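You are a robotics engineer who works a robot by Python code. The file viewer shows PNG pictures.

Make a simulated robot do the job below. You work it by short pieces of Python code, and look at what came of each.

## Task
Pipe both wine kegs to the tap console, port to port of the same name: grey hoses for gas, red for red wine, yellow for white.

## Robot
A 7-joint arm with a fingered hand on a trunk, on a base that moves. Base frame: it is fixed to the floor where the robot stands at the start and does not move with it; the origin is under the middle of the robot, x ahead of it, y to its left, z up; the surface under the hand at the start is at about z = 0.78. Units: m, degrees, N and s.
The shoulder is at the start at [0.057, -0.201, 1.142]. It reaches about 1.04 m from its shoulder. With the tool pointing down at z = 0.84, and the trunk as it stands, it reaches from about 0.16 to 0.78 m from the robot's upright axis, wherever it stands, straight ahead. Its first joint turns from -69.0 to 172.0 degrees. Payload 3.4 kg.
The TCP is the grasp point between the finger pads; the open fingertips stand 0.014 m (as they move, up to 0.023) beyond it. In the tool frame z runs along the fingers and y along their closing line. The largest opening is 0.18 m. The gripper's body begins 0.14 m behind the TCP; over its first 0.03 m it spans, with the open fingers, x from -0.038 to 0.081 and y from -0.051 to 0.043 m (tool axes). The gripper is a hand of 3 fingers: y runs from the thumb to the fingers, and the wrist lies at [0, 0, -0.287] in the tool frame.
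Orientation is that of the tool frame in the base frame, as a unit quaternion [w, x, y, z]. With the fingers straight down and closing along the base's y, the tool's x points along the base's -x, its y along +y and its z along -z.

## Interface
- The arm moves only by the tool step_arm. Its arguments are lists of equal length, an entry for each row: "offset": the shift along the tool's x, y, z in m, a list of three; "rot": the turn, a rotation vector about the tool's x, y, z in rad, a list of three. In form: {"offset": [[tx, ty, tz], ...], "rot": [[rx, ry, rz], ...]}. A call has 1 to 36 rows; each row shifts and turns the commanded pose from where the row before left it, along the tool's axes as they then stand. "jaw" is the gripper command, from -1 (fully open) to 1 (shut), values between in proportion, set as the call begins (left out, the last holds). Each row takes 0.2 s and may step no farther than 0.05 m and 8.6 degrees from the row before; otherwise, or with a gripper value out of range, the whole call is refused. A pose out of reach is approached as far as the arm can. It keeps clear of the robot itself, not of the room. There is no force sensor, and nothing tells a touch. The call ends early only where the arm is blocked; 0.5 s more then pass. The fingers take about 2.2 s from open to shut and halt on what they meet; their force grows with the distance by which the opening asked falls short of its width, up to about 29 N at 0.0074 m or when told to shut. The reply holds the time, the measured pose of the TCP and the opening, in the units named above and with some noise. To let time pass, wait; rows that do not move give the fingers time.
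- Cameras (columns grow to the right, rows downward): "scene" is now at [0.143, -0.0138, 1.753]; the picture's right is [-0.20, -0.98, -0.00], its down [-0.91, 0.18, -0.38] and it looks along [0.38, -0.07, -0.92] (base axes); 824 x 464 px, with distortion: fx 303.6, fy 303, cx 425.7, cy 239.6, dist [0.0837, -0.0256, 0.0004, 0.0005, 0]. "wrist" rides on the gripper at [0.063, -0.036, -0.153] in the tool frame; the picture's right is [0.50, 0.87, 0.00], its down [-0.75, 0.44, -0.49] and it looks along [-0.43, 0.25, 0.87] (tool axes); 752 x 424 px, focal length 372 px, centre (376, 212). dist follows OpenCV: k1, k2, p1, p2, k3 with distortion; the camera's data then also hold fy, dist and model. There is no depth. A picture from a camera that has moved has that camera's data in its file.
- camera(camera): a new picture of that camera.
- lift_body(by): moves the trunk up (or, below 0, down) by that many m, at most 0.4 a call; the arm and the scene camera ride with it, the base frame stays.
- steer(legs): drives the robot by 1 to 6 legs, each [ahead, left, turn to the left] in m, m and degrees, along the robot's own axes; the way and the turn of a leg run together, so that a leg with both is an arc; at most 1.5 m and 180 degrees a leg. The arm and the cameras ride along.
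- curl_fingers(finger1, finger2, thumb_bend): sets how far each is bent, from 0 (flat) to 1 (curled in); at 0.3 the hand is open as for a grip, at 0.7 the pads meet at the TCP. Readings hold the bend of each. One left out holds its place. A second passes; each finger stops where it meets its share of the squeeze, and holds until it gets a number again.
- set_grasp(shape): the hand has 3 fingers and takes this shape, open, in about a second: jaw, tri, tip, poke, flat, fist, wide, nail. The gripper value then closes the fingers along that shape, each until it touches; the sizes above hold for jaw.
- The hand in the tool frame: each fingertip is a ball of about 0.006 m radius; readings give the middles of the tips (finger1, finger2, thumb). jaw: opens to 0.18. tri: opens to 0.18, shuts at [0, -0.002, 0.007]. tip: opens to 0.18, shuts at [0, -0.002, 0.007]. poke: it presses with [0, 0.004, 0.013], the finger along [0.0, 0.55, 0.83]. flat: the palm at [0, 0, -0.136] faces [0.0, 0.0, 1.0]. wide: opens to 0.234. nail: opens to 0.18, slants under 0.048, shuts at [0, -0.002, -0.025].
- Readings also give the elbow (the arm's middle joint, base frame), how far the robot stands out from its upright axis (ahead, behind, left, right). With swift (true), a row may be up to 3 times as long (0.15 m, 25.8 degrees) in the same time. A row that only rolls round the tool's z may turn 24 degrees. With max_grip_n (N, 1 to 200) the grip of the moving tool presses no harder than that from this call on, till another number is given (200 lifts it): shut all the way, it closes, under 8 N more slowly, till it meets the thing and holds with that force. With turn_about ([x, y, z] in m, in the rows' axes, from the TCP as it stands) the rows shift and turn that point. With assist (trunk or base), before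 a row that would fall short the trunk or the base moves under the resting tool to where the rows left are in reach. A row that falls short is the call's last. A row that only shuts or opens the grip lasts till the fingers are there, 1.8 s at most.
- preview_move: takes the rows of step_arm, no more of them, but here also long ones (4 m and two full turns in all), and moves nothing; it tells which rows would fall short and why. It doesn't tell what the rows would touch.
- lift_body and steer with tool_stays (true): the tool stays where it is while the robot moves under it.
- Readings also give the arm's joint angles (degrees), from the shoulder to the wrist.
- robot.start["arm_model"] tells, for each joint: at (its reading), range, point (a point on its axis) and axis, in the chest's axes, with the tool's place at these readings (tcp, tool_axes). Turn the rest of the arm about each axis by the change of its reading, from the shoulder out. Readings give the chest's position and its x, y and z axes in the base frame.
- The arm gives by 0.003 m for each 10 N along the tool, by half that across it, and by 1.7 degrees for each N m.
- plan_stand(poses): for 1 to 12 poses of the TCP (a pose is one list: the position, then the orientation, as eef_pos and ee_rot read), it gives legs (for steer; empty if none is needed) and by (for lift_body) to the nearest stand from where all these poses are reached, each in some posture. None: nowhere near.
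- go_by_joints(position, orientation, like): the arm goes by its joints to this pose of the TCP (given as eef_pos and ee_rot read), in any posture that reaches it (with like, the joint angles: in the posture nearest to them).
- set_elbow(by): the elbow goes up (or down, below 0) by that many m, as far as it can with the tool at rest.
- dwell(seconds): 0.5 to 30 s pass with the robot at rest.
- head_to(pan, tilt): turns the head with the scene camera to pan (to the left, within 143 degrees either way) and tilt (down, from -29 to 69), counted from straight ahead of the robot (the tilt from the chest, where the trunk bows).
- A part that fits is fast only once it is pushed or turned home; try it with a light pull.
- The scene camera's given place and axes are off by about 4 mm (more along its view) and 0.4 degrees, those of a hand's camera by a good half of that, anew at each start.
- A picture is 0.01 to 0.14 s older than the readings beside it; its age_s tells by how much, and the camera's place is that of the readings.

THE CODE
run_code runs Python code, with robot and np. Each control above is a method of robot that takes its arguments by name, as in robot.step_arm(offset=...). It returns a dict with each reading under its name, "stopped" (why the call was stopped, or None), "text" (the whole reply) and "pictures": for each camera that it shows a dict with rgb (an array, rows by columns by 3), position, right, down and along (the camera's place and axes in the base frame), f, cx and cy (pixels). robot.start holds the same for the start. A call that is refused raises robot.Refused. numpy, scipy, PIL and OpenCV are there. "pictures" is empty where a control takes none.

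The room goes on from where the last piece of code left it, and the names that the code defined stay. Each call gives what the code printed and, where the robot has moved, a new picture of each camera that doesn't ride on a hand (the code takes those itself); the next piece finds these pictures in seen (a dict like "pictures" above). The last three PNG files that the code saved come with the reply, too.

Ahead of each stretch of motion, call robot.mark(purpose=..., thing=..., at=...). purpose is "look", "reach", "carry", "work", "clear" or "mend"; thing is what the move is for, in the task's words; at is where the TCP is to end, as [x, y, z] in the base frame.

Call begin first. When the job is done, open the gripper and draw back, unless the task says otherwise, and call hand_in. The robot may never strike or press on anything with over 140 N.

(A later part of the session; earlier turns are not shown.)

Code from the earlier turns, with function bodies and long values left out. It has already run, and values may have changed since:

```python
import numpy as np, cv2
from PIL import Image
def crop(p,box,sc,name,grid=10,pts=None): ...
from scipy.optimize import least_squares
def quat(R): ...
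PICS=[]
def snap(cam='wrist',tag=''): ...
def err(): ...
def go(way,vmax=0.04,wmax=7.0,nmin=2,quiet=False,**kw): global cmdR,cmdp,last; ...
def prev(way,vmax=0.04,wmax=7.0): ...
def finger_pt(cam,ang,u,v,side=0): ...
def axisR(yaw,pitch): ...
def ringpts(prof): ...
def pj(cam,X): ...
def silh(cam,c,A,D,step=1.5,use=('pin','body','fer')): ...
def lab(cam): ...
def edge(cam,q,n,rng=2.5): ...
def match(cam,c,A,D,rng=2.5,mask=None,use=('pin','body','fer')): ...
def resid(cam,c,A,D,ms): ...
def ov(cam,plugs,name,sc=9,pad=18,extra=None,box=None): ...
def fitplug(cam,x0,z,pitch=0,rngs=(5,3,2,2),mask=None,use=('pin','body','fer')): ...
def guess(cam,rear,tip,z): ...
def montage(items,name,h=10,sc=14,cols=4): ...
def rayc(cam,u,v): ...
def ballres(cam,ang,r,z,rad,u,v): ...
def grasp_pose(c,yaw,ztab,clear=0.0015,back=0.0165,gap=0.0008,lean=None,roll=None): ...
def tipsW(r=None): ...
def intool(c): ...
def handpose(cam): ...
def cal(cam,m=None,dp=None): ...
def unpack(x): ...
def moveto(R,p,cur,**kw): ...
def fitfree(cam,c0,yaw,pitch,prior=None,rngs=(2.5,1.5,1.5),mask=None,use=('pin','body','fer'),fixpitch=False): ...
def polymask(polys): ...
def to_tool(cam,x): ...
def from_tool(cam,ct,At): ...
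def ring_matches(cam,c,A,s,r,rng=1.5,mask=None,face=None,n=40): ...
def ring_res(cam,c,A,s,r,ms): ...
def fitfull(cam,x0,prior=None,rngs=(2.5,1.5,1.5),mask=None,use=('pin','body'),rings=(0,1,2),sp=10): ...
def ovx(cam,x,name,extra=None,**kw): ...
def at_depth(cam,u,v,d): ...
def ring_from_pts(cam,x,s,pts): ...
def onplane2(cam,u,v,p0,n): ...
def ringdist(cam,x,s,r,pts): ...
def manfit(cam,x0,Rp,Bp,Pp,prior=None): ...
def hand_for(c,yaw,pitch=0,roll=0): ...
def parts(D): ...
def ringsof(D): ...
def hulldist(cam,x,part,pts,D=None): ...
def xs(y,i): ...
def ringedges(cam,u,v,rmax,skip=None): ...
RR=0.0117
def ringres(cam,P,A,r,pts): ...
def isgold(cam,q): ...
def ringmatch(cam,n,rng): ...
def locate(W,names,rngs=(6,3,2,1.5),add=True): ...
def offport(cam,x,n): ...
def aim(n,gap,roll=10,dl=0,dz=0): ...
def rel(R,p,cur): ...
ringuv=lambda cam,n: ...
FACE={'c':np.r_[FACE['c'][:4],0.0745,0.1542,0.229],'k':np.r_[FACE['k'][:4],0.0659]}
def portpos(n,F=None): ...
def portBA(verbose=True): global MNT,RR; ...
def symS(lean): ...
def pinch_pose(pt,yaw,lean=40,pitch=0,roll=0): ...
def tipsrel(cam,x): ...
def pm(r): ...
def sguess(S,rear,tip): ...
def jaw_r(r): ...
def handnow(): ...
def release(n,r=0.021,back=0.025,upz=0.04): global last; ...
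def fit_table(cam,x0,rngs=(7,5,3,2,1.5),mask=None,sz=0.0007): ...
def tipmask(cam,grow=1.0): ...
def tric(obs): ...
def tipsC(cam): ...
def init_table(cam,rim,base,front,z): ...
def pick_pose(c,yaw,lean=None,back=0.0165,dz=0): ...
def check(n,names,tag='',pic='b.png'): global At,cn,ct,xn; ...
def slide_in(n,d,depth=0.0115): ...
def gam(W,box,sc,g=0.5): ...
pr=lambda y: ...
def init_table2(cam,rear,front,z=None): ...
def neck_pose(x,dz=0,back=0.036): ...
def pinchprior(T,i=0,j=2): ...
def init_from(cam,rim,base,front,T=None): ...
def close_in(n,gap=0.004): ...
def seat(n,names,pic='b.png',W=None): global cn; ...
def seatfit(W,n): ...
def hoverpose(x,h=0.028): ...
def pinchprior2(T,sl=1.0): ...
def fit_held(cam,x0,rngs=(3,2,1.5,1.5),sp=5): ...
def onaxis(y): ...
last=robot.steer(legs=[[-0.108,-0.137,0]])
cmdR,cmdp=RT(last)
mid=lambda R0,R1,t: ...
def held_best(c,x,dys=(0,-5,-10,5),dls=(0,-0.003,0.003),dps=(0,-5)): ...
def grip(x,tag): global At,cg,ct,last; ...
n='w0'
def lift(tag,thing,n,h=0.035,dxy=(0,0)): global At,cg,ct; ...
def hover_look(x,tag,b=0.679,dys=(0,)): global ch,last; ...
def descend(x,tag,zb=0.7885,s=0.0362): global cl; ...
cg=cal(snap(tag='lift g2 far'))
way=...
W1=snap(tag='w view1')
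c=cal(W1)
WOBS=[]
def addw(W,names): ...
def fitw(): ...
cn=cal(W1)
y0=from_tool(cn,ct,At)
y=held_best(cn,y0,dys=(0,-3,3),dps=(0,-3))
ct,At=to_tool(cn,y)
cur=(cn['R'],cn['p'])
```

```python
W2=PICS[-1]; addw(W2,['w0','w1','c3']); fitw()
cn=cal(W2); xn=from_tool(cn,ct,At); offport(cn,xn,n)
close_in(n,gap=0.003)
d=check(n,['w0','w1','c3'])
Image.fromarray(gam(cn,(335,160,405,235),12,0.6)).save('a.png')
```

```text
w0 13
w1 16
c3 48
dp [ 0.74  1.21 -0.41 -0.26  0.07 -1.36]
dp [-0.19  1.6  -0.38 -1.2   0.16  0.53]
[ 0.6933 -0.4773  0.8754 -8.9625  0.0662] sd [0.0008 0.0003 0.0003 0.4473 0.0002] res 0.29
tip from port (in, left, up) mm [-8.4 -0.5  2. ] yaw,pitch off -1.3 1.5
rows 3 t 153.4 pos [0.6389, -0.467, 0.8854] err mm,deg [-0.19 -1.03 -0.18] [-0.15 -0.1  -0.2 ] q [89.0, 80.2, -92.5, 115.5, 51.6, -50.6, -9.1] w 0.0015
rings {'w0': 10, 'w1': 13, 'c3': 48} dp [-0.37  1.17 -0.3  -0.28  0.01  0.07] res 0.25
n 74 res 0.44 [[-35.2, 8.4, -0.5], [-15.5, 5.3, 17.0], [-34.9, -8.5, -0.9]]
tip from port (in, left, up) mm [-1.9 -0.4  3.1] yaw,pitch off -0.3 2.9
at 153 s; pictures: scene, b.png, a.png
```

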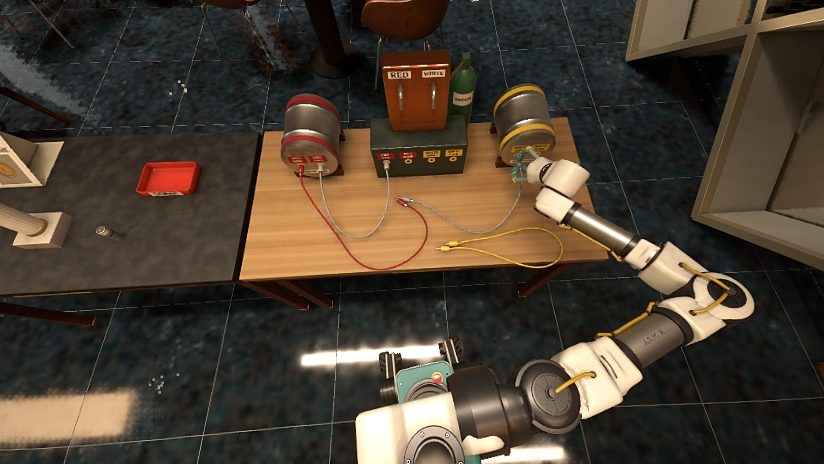

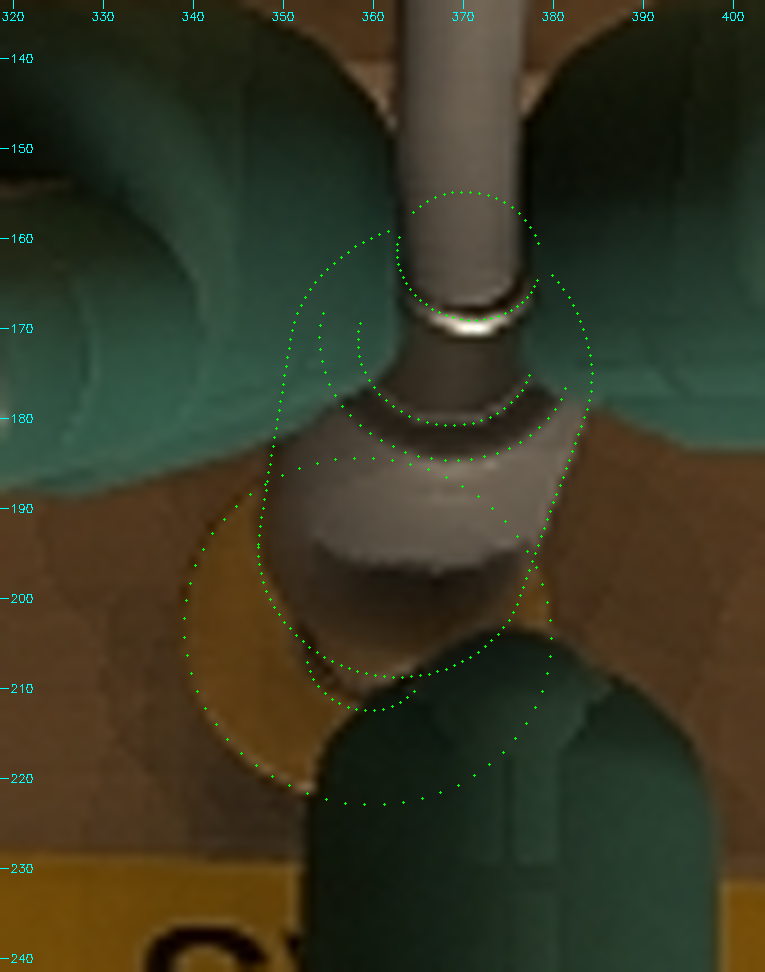

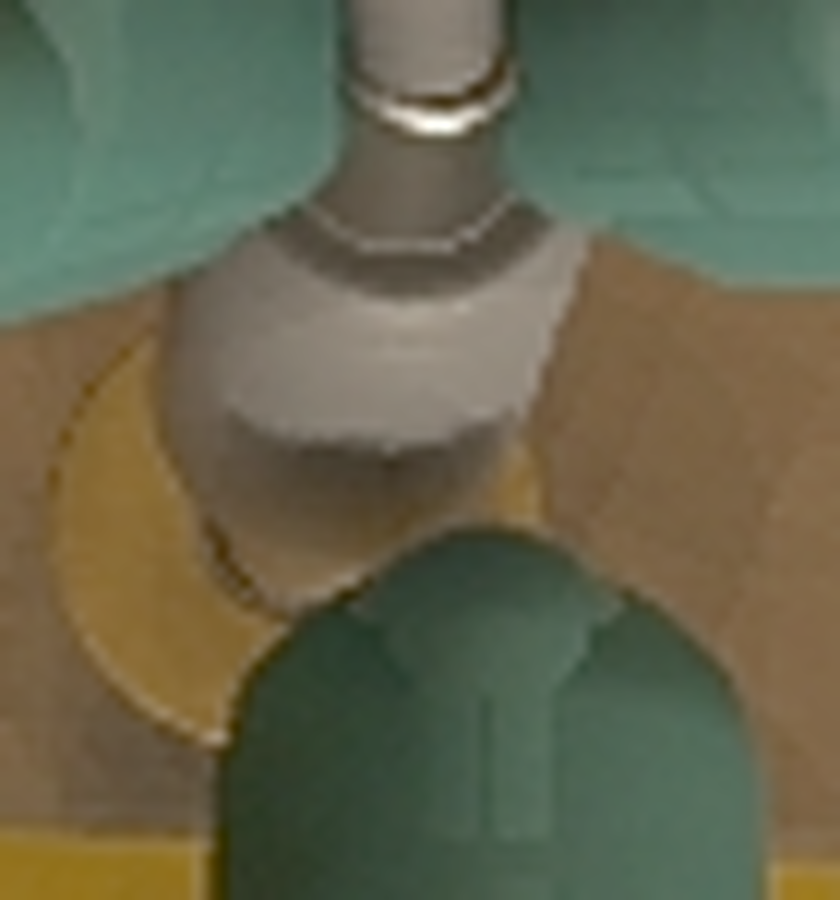

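```python
c2_=cal(W2); ct,At=to_tool(c2_,xn_prev:=fit_held(c2_,from_tool(c2_,ct,At)-[0,0,0.001,0,2.5],rngs=(2,1.5,1.5))[0]); offport(c2_,xn_prev,n)
xn=from_tool(cn,ct,At); d=offport(cn,xn,n); ovx(cn,xn,'b.png',pad=20,sc=10,extra=ringuv(cn,n))
```

```text
tip from port (in, left, up) mm [-8.7 -0.5  2.2] yaw,pitch off -1.3 1.5
tip from port (in, left, up) mm [-2.7 -0.4  1.1] yaw,pitch off -0.4 0.1
at 153 s; pictures: b.png
```

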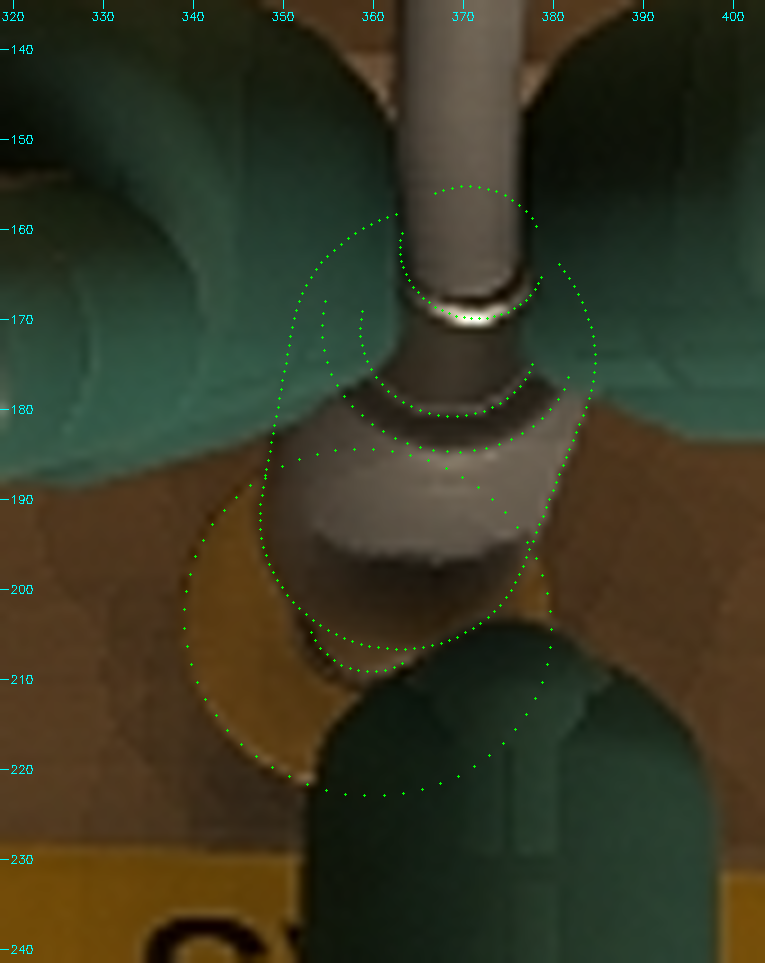

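```python
P,A=portpos(n)
slide_in(n,d,depth=0.014); print(last['bend'],last['fingertips'])
d=seat(n,['w0','w1','c3']); print((cn['p']-P)@A*1000)
Image.fromarray(gam(cn,(335,145,405,220),12,0.6)).save('a.png')
```

```text
rows 7 t 155.1 pos [0.6547, -0.4681, 0.883] err mm,deg [-0.94  0.02 -1.3 ] [-0.01 -0.02 -0.15] q [88.9, 78.1, -92.2, 112.7, 52.5, -50.4, -10.0] w 0.0016
[0.69, 0.64, 0.67] [[0.0078, 0.0011, 0.0079], [-0.0181, 0.0103, 0.0071], [-0.0004, -0.0139, 0.0062]]
rings {'c3': 48} dp [-0.37  1.01 -0.85 -0.18 -0.    0.01] res 0.27
score 68 tips [[-29.5, 8.9, -3.4], [-9.6, 6.6, 15.4], [-28.8, -8.2, -2.2]] lag [-0.9 -0.1 -1.3]
tip from port (in, left, up) mm [6.7 0.3 0.1] yaw,pitch off 0.3 -0.4
[-40.9566   4.1965   7.1106]
at 155 s; pictures: scene, b.png, a.png
```

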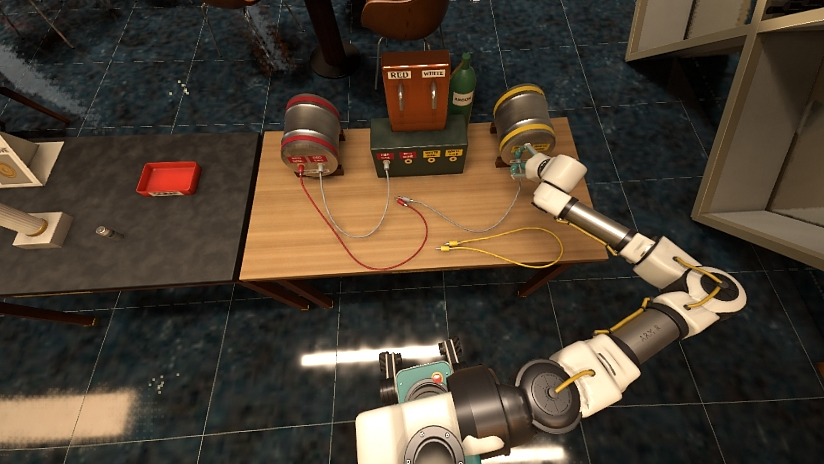

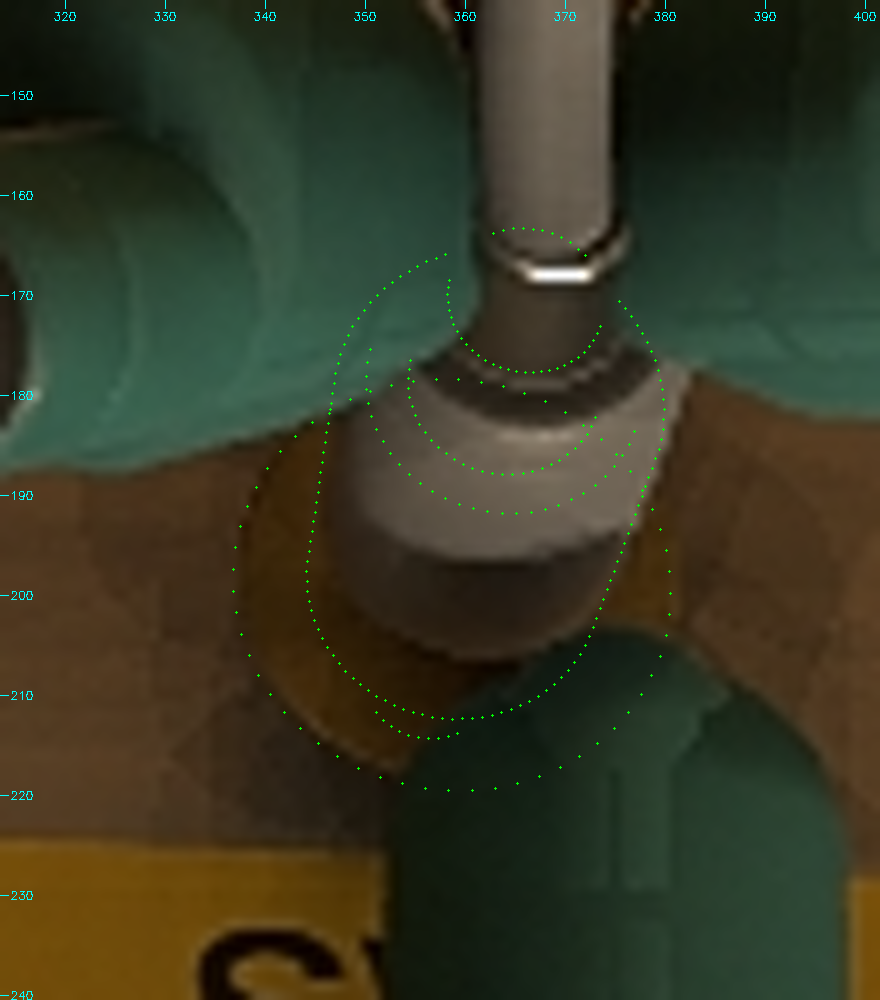

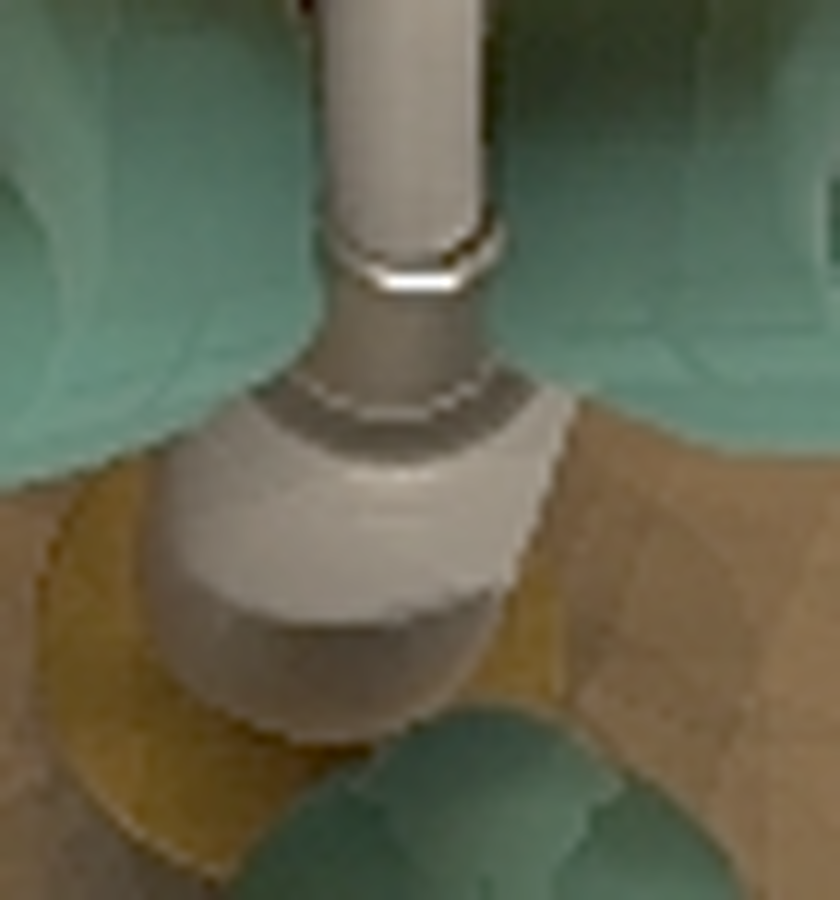

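```python
robot.mark(purpose='work',thing='grey hose plug: press it home in the white keg WHITE GAS port',at=(cmdp+A@[0.014,0,0.001]).tolist())
go([(cmdR,cmdp+A@[0.004,0,0.001]),(cmdR,cmdp+A@[0.014,0,0.001])],vmax=0.003); print(last['bend'],last['fingertips'])
d=seat(n,['w0','w1','c3']); print((cn['p']-P)@A*1000)
Image.fromarray(gam(cn,(335,145,405,220),12,0.6)).save('a.png')
```

```text
rows 7 t 157.0 pos [0.6613, -0.4758, 0.8848] err mm,deg [-8.17 -5.5  -0.5 ] [-0.28  0.5  -0.43] q [89.2, 76.6, -91.7, 110.1, 54.3, -50.8, -11.9] w 0.008
[0.7, 0.64, 0.7] [[-0.0008, 0.0118, 0.0071], [-0.0181, 0.0103, 0.0071], [0.0007, -0.0113, 0.009]]
rings {'c3': 31} dp [-0.74  1.19 -0.44 -0.09 -0.04  0.19] res 0.28
score 55 tips [[-23.3, 9.2, 7.7], [-11.5, 0.8, 17.3], [-29.1, -11.1, -1.9]] lag [-7.2 -6.7 -0.5]
tip from port (in, left, up) mm [16.5 -0.2 -0.2] yaw,pitch off 0.0 -0.3
[-33.0768  -1.902    8.9078]
at 157 s; pictures: scene, b.png, a.png
```

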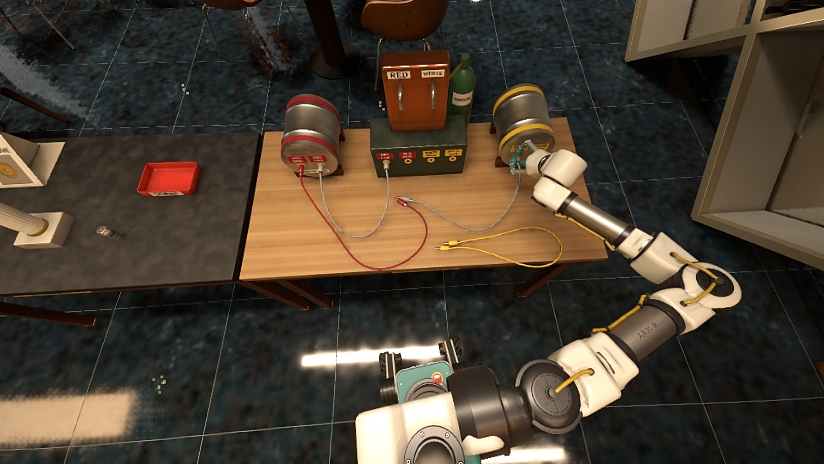

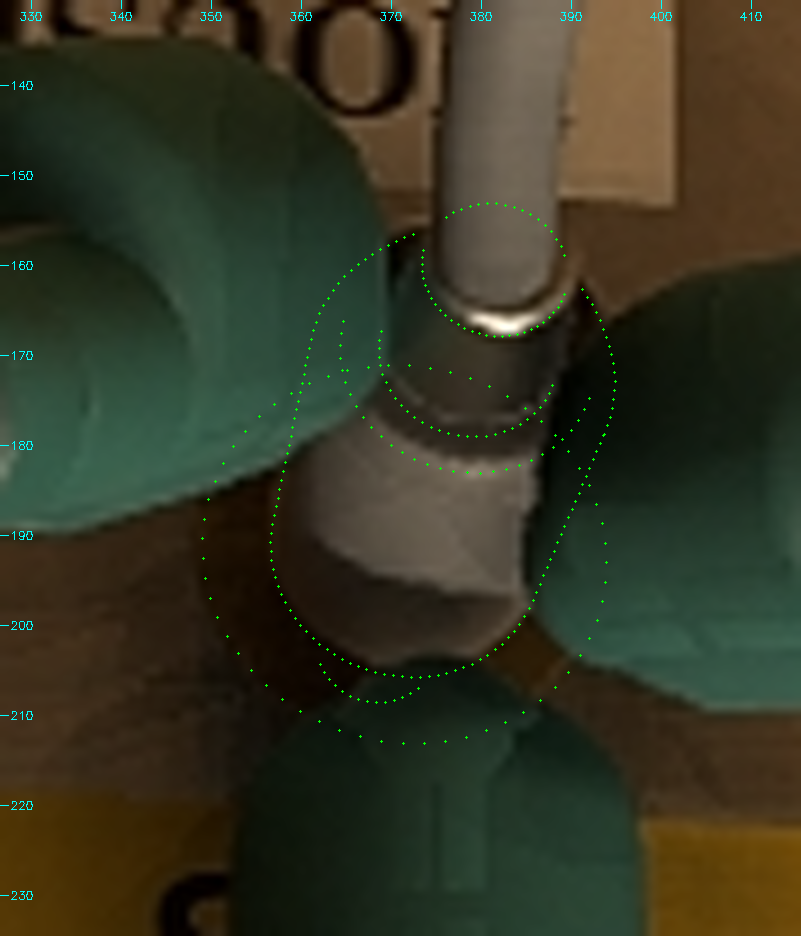

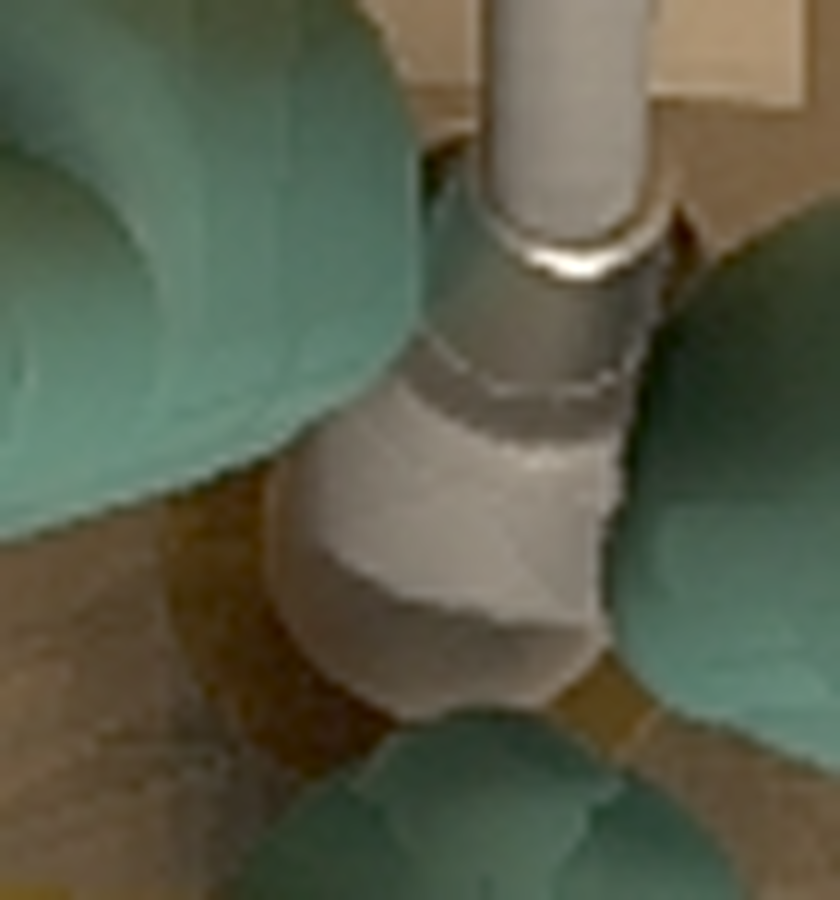

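```python
robot.mark(purpose='work',thing='grey hose plug: light pull to check that it holds',at=(cmdp+A@[-0.017,0,0]).tolist())
go([(cmdR,cmdp+A@[-0.017,-0.001,0])],vmax=0.005); print(last['bend'],last['fingertips'])
d=seat(n,['w0','w1','c3']); print((cn['p']-P)@A*1000)
Image.fromarray(gam(cn,(335,145,405,220),12,0.6)).save('a.png')
```

```text
rows 6 t 158.9 pos [0.6551, -0.4686, 0.8896] err mm,deg [2.58 0.04 4.3 ] [-0.24 -0.56  0.  ] q [88.6, 78.2, -91.3, 112.9, 52.4, -50.4, -10.5] w 0.0
[0.7, 0.64, 0.7] [[0.0073, -0.0012, 0.0061], [-0.0181, 0.0103, 0.0071], [0.0, -0.0117, 0.0094]]
rings {'w1': 8, 'c3': 48} dp [-0.72  1.69 -0.68 -0.66  0.07  0.32] res 0.32
score 27 tips [[-37.9, 6.9, 2.7], [-17.2, 7.3, 21.4], [-33.2, -5.4, 1.3]] lag [2.5 0.4 4.3]
tip from port (in, left, up) mm [14.1 -0.2 -0.3] yaw,pitch off -0.1 -1.9
[-40.3927   4.4931  13.4621]
at 159 s; pictures: scene, b.png, a.png
```

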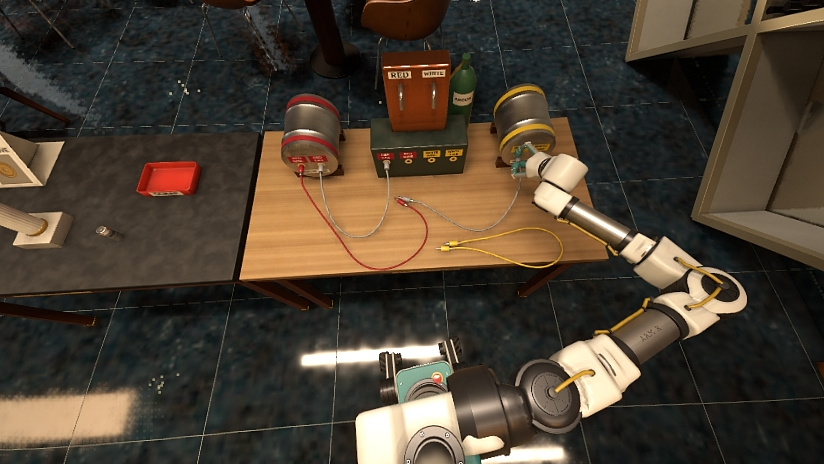

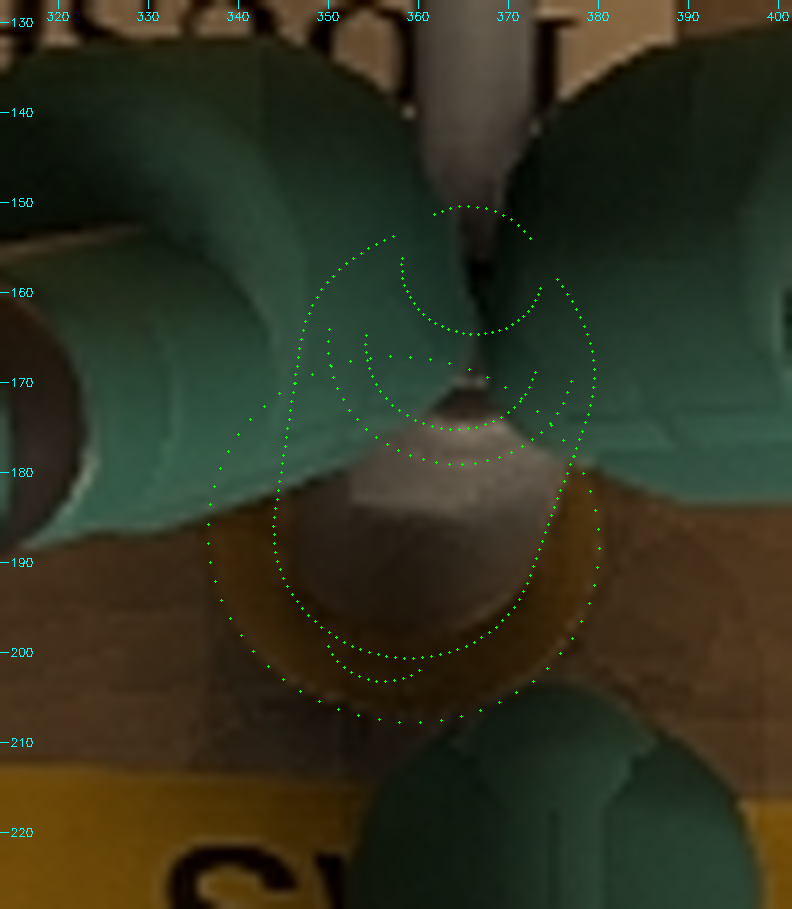

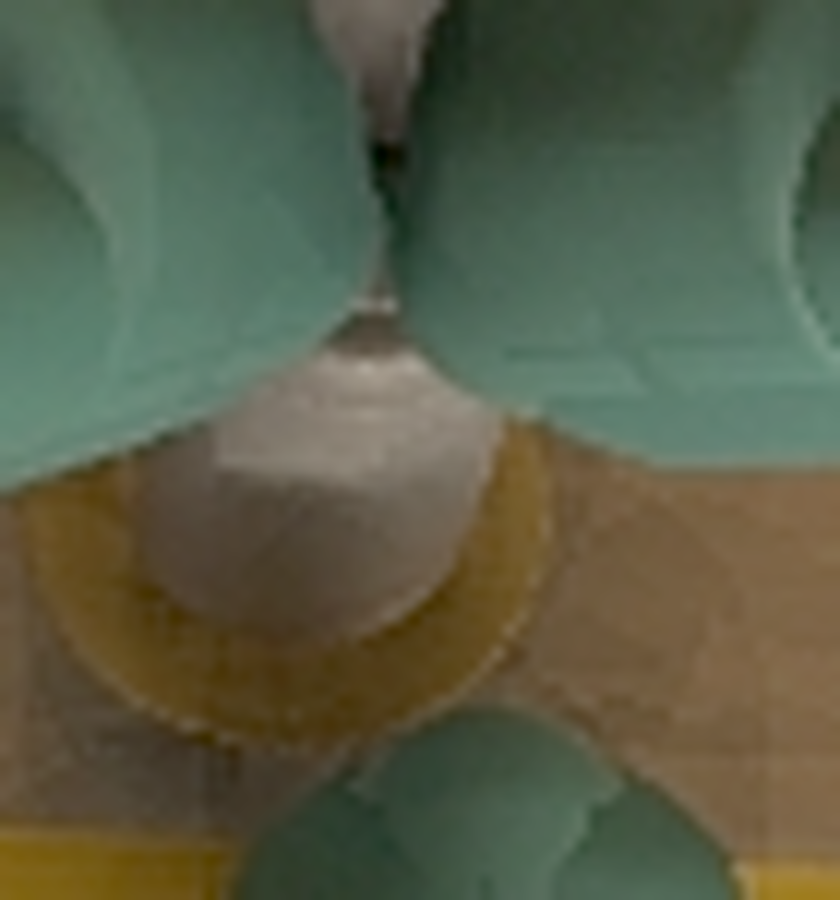

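```python
robot.mark(purpose='clear',thing='grey hose plug in the white keg WHITE GAS port',at=list(last['eef_pos']))
last=robot.curl_fingers(finger1=0.64,thumb_bend=0.635); print(last['bend'],last['fingertips'])
W=snap(tag='w0 open'); d=seat(n,['w0','w1','c3'],W=W); seatfit(W,n); print((cn['p']-P)@A*1000)
Image.fromarray(gam(cn,(335,145,405,220),12,0.6)).save('a.png')
```

```text
[0.64, 0.64, 0.63] [[0.0184, 0.0096, 0.0071], [-0.0181, 0.0103, 0.0071], [-0.0005, -0.0231, 0.0059]]
rings {'w1': 17, 'c3': 48} dp [-0.48  0.79 -0.7  -1.06  0.13  0.26] res 0.26
score 109 tips [[-47.4, 19.9, -3.4], [-21.2, 5.9, 17.9], [-42.9, -17.6, -2.1]] lag [-0.7  0.4 -0.7]
tip from port (in, left, up) mm [16.8 -0.1 -0.2] yaw,pitch off -0.3 0.6
15 117 0.57 front [-3.   -0.17  0.33] yaw,pitch -0.1 0.4
16.5 114 0.55 front [-1.5  -0.09 -0.26] yaw,pitch -0.3 0.5
18 114 0.57 front [ 0.    0.04 -0.67] yaw,pitch -0.4 0.9
[-42.5846   3.2962   8.7639]
at 160 s; pictures: scene, b.png, a.png
```

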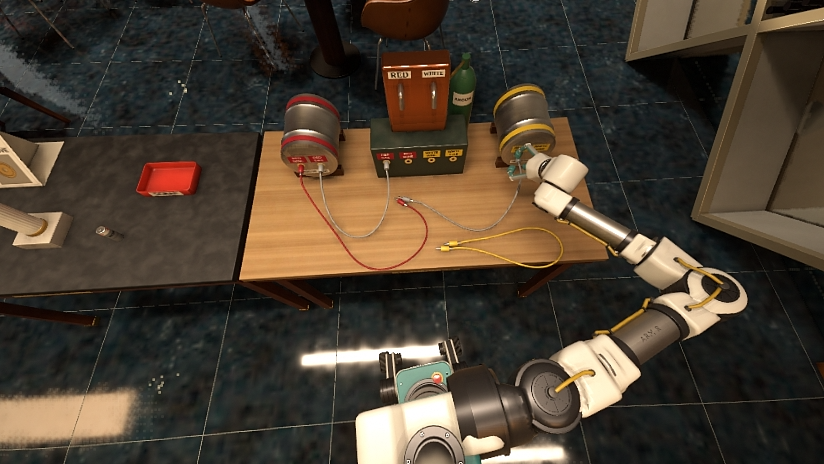

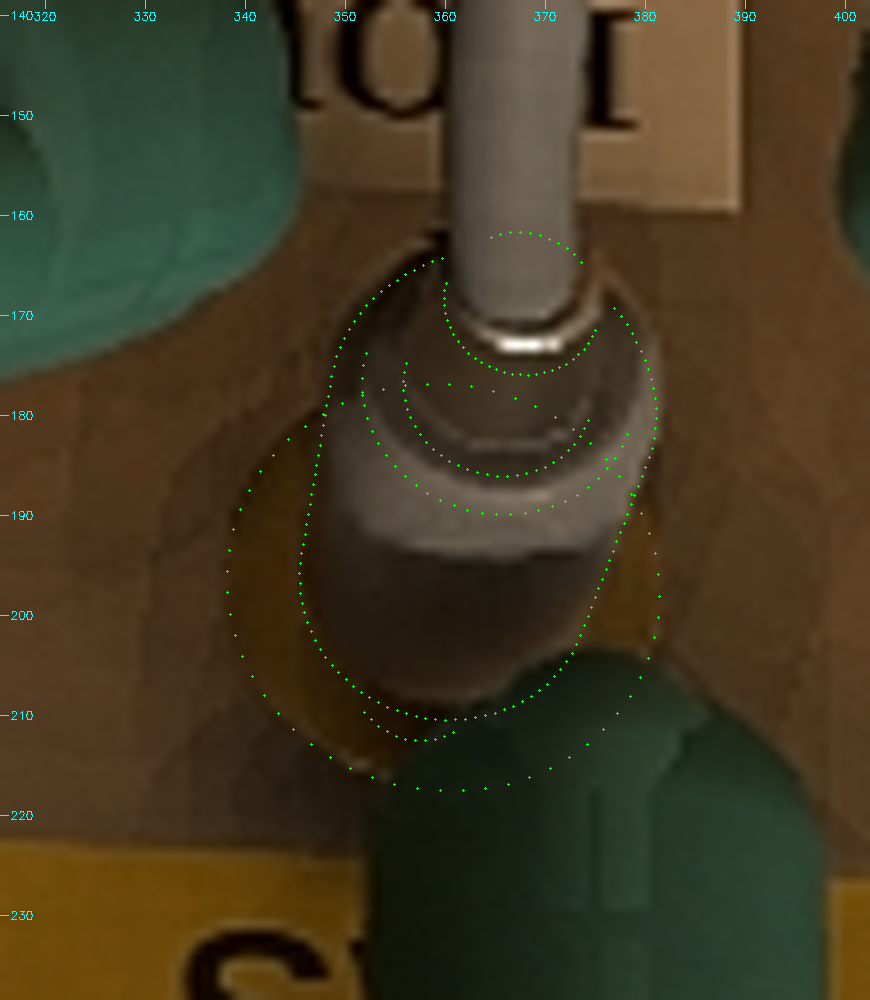

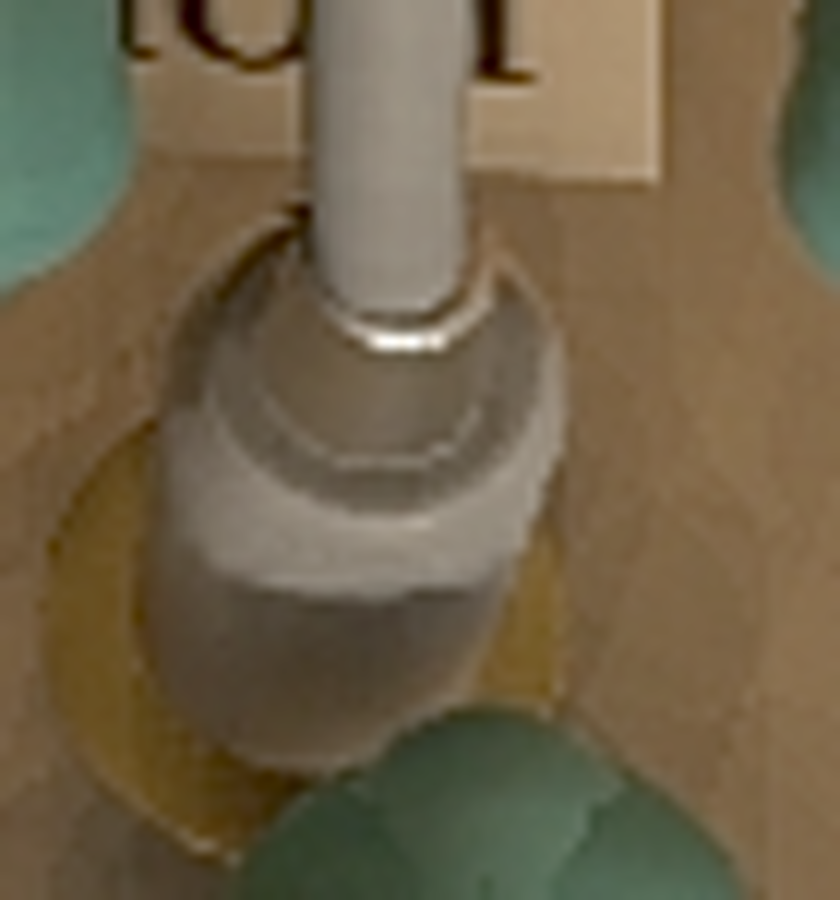

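```python
ids=[i for i,p in enumerate(PICS) if p['tag'] in('seat w0','w0 open')]; print(ids)
ims=[]
for i in ids[1:]:
    c=cal(PICS[i]); u,v=pj(c,P)[0]; u,v=int(u),int(v); box=(u-30,v-36,u+30,v+28)
    im=gam(dict(rgb=np.clip(PICS[i]['rgb']*2.0,0,255)),box,8,0.7).copy()
    for q in ringuv(c,n): cv2.circle(im,(int((q[0]-box[0]+.5)*8),int((q[1]-box[1]+.5)*8)),1,(0,255,0),-1)
    ims.append(im)
Image.fromarray(np.hstack(ims)).save('a.png')
```

```text
[85, 86, 87, 88]
at 160 s; pictures: a.png
```

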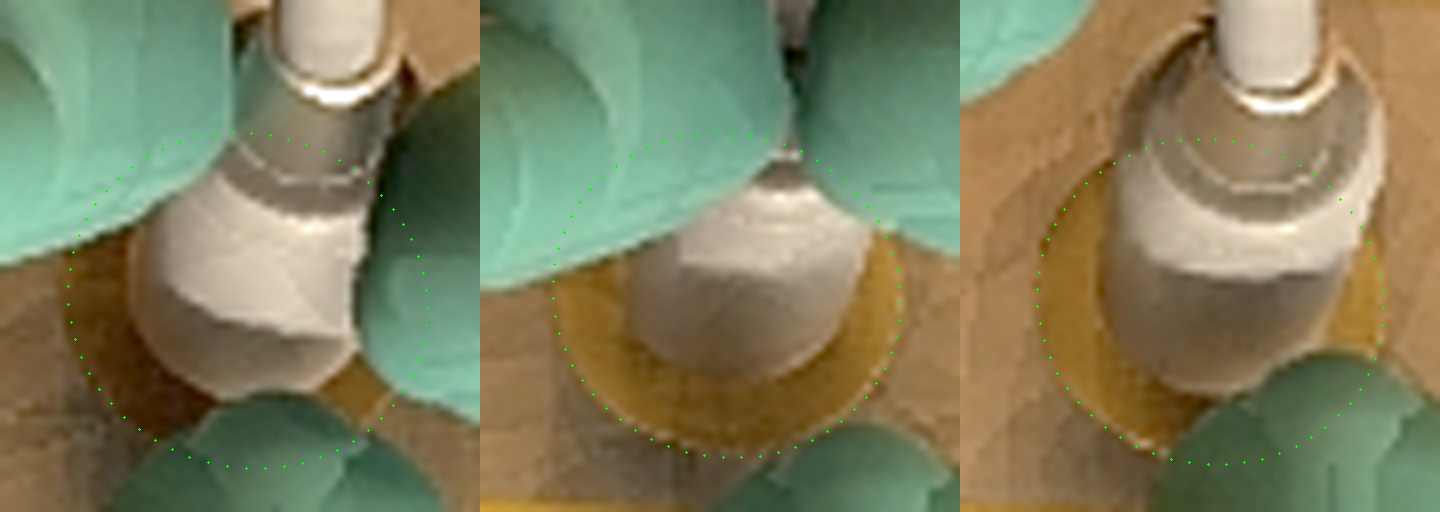

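```python
def bright(W,g=2.0):
    B={k:v for k,v in W.items() if k!='lab'}; B['rgb']=np.clip(W['rgb'].astype(float)*g,0,255).astype(np.uint8); return B
def depthfit(W,n,g=2.0,pic=None,mask=None):
    B=bright(W,g); c=locate(B,[n],rngs=(2.5,1.5,1.5),add=False); P,A=portpos(n); yw=FACE[n[0]][3]; out=[]
    for dep in (11,13,15,17,19):
        def pr(y):
            A_=axisR(y[3],y[4]); t=((P-y[:3])@A[:,0])/(A_[:,0]@A[:,0]); return np.r_[((y[:3]+A_[:,0]*t-P)@A*1000)[1:]/0.08,(y[3]-yw)/3]
        try: xg=fitfull(c,np.r_[P+A[:,0]*(dep/1000-0.018),yw,0],prior=pr,rngs=(2,1.5,1.5),mask=mask,sp=3)
        except Exception: continue
        x=xg[0]; out.append((xg[2]*(1-xg[3]),x,round(((x[:3]-P)@A[:,0])*1000+18,1),round(x[3]-yw,1),round(x[4],1),xg[2],round(xg[3],2)))
    out.sort(key=lambda t:-t[0]); print(W['tag'],n,[o[2:] for o in out[:3]])
    if pic: ovx(c,out[0][1],pic,pad=22,sc=10,extra=ringuv(c,n))
for i,k,g in((18,'c0',1.3),(49,'k1',1.3),(65,'k0',1.3),(72,'k0',1.3),(86,'w0',2.2),(88,'w0',2.2)):
    print(i,end=' '); depthfit(PICS[i],k,g,pic='a.png' if i==88 else('b.png' if i==86 else None))
```

```text
18 rings {'c0': 34} dp [-0.03 -0.77 -0.39 -0.04  0.01 -0.05] res 0.23
released c0 c0 [(np.float64(17.3), np.float64(-0.4), np.float64(-0.5), 132, np.float64(0.43)), (np.float64(17.0), np.float64(-0.5), np.float64(-1.2), 136, np.float64(0.46)), (np.float64(17.0), np.float64(-0.6), np.float64(-1.2), 133, np.float64(0.49))]
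49 rings {'k1': 22} dp [ 0.29  0.62  0.54  0.02 -0.05  0.05] res 0.24
seat k1 k1 [(np.float64(16.7), np.float64(-1.5), np.float64(0.5), 130, np.float64(0.47)), (np.float64(16.8), np.float64(-1.5), np.float64(0.6), 125, np.float64(0.46)), (np.float64(16.7), np.float64(-1.5), np.float64(0.7), 127, np.float64(0.49))]
65 rings {'k0': 17} dp [ 0.02  0.35  0.19  0.   -0.01  0.01] res 0.24
seat k0 k0 [(np.float64(11.5), np.float64(1.1), np.float64(-1.1), 119, np.float64(0.53)), (np.float64(11.6), np.float64(1.0), np.float64(-1.0), 124, np.float64(0.55)), (np.float64(11.6), np.float64(1.0), np.float64(-1.0), 124, np.float64(0.55))]
72 rings {'k0': 14} dp [-0.04 -0.17 -0.05 -0.06  0.02 -0.05] res 0.48
after k0 k0 [(np.float64(25.0), np.float64(2.9), np.float64(0.4), 22, np.float64(0.27)), (np.float64(19.4), np.float64(3.0), np.float64(0.5), 24, np.float64(0.39)), (np.float64(25.0), np.float64(2.7), np.float64(0.5), 19, np.float64(0.24))]
86 no ring seen
seat w0 w0 [(np.float64(16.7), np.float64(-0.4), np.float64(-0.4), 113, np.float64(0.57)), (np.float64(16.7), np.float64(-0.6), np.float64(-0.4), 114, np.float64(0.6)), (np.float64(16.9), np.float64(-0.8), np.float64(-0.1), 115, np.float64(0.68))]
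88 no ring seen
w0 open w0 [(np.float64(15.4), np.float64(-0.0), np.float64(0.1), 141, np.float64(0.5)), (np.float64(15.4), np.float64(0.0), np.float64(0.1), 140, np.float64(0.5)), (np.float64(15.4), np.float64(-0.1), np.float64(0.1), 142, np.float64(0.55))]
at 160 s; pictures: b.png, a.png
```

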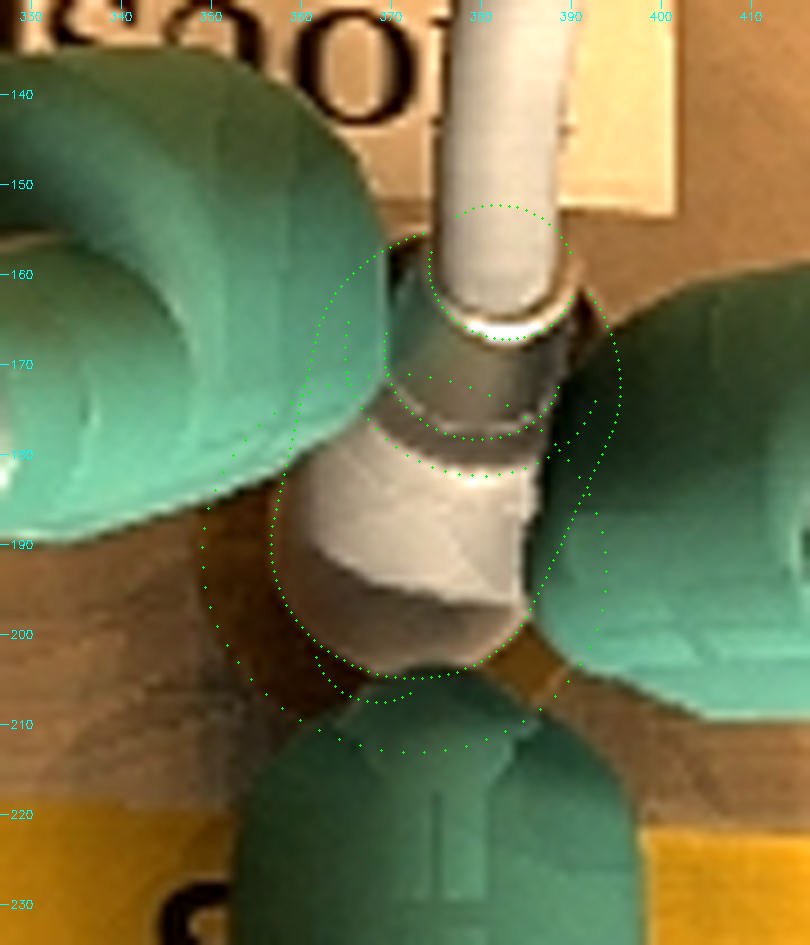

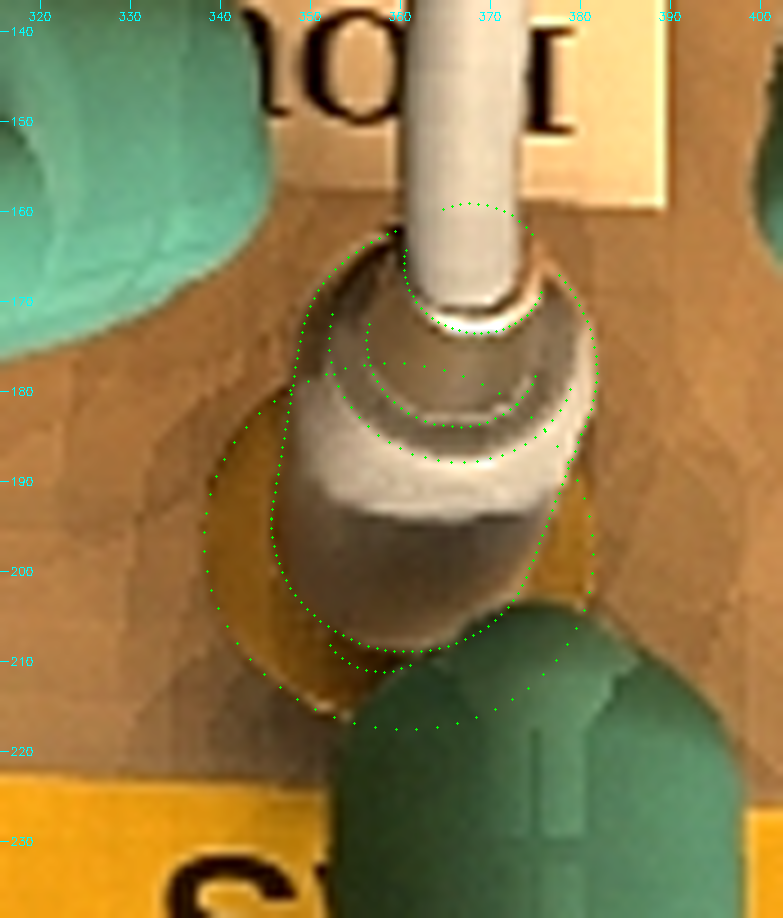

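```python
def avgsnap(k=6,tag=''):
    Ws=[snap(tag=tag) for _ in range(k)]; W=dict(Ws[-1]); W['rgbf']=np.mean([w['rgb'].astype(float) for w in Ws],0); W['rgb']=W['rgbf']; 
    for _ in range(k): PICS.pop()
    W['rgb']=np.round(W['rgbf']).astype(np.uint8); PICS.append(W); return W
def bright(W,g=2.0):
    B={k:v for k,v in W.items() if k!='lab'}; B['rgb']=np.clip(W.get('rgbf',W['rgb']).astype(float)*g,0,255).astype(np.uint8); return B
def isgold(cam,q):
    u,v=int(round(q[0])),int(round(q[1])); r,g,b=cam['rgb'][v,u].astype(float)+1
    return 0.50<g/r<0.86 and b/r<(0.47 if (r>70 and g/r>0.62) else 0.24) and r>40
Wa=avgsnap(8,'w0 open avg'); Wa['dp']=PICS[88]['dp']
print([Wa['rgb'][v,u].tolist() for u,v in((342,195),(345,208),(379,198),(333,195),(352,200))])
depthfit(Wa,'w0',2.2,pic='a.png'); depthfit(PICS[86],'w0',2.2); depthfit(PICS[87],'w0',2.2,mask=tipmask(cal(PICS[87])))
for i,p in enumerate(PICS):
    if p['tag']=='k0 released': depthfit(p,'k0',1.3)
```

```text
[[56, 35, 8], [60, 39, 11], [70, 46, 13], [67, 47, 25], [36, 27, 17]]
no ring seen
w0 open avg w0 [(np.float64(15.4), np.float64(-0.0), np.float64(0.1), 140, np.float64(0.5)), (np.float64(15.5), np.float64(-0.1), np.float64(0.1), 139, np.float64(0.5)), (np.float64(15.5), np.float64(-0.1), np.float64(0.2), 143, np.float64(0.53))]
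no ring seen
seat w0 w0 [(np.float64(16.7), np.float64(-0.4), np.float64(-0.4), 113, np.float64(0.57)), (np.float64(16.7), np.float64(-0.6), np.float64(-0.4), 114, np.float64(0.6)), (np.float64(16.9), np.float64(-0.8), np.float64(-0.1), 115, np.float64(0.68))]
no ring seen
seat w0 w0 [(np.float64(14.8), np.float64(-0.7), np.float64(1.8), 85, np.float64(0.43)), (np.float64(15.0), np.float64(-0.7), np.float64(2.1), 83, np.float64(0.47)), (np.float64(14.0), np.float64(0.2), np.float64(-0.7), 76, np.float64(0.43))]
rings {'k0': 20} dp [-0.07  0.26  0.19  0.02 -0.01  0.02] res 0.21
k0 released k0 [(np.float64(17.2), np.float64(0.8), np.float64(-0.1), 131, np.float64(0.57)), (np.float64(16.8), np.float64(1.3), np.float64(3.2), 106, np.float64(0.49)), (np.float64(17.2), np.float64(0.9), np.float64(0.1), 130, np.float64(0.61))]
at 160 s; pictures: a.png
```

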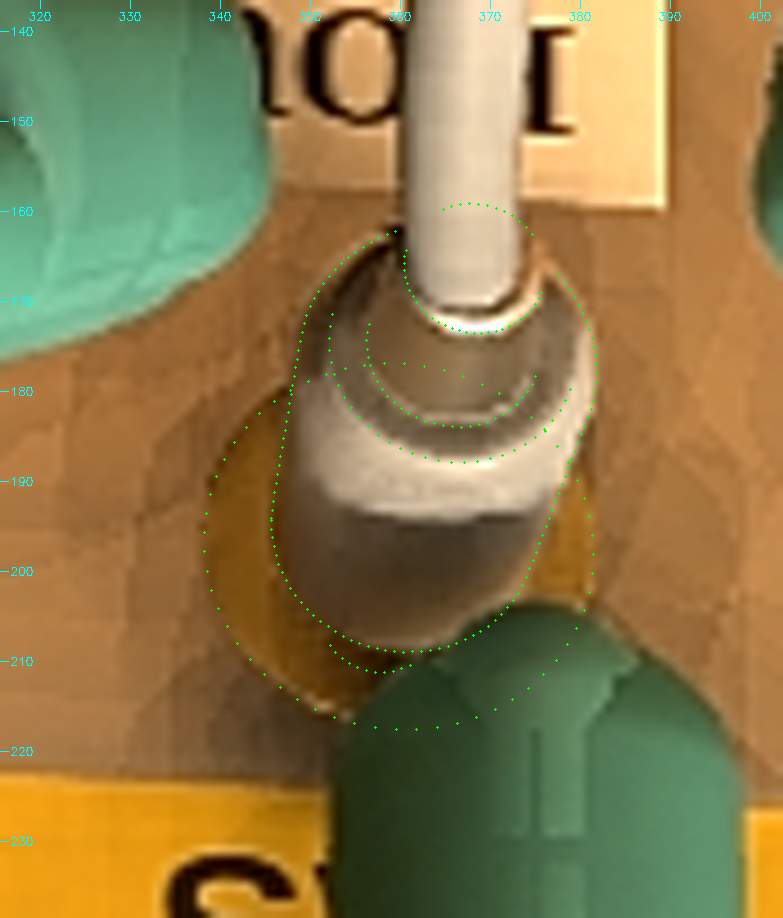

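```python
def isgold(cam,q):
    u,v=int(round(q[0])),int(round(q[1])); r,g,b=cam['rgb'][v,u].astype(float)+1
    return (0.62<g/r<0.86 and b/r<0.47 and r>70 and (g/r>0.72 or b/r<0.3)) or (0.5<g/r<0.86 and b/r<0.24 and r>40)
cn=cal(Wa)
Rg=A@symS(40).T; pg=P+A@np.array([-0.0385,0.0,0.0092])
robot.mark(purpose='work',thing='grey hose plug: press it home again in the white keg WHITE GAS port',at=(P+A@[-0.0345,0,0.009]).tolist())
go([rel(Rg,pg,(cn['R'],cn['p']))],vmax=0.005,wmax=4)
W=snap(tag='w0 regrip'); d=seat(n,['w0','w1','c3'],W=W); print((cn['p']-P)@A*1000); depthfit(W,'w0',2.0)
```

```text
rows 3 t 161.0 pos [0.656, -0.4734, 0.8852] err mm,deg [-0.04 -0.86 -0.53] [-0.03  0.08  0.09] q [88.6, 75.8, -90.7, 112.1, 51.3, -56.9, -2.5] w 0.0212
rings {'w0': 8, 'w1': 26} dp [-0.78  1.33 -0.43  0.17 -0.02 -0.08] res 0.33
score 116 tips [[-42.7, 16.6, -1.4], [-17.3, -1.0, 18.1], [-41.9, -20.0, -1.0]] lag [ 0.1 -0.9 -0.5]
tip from port (in, left, up) mm [17.8 -0.1  0.3] yaw,pitch off -0.3 2.1
[-38.7067  -0.7173   9.2019]
rings {'w0': 15} dp [-0.08  1.29 -0.44  0.01  0.02  0.05] res 0.23
w0 regrip w0 [(np.float64(17.3), np.float64(-0.5), np.float64(0.8), 136, np.float64(0.5)), (np.float64(17.5), np.float64(-0.3), np.float64(0.8), 134, np.float64(0.49)), (np.float64(18.3), np.float64(-0.6), np.float64(2.2), 134, np.float64(0.57))]
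at 161 s; pictures: scene, b.png
```

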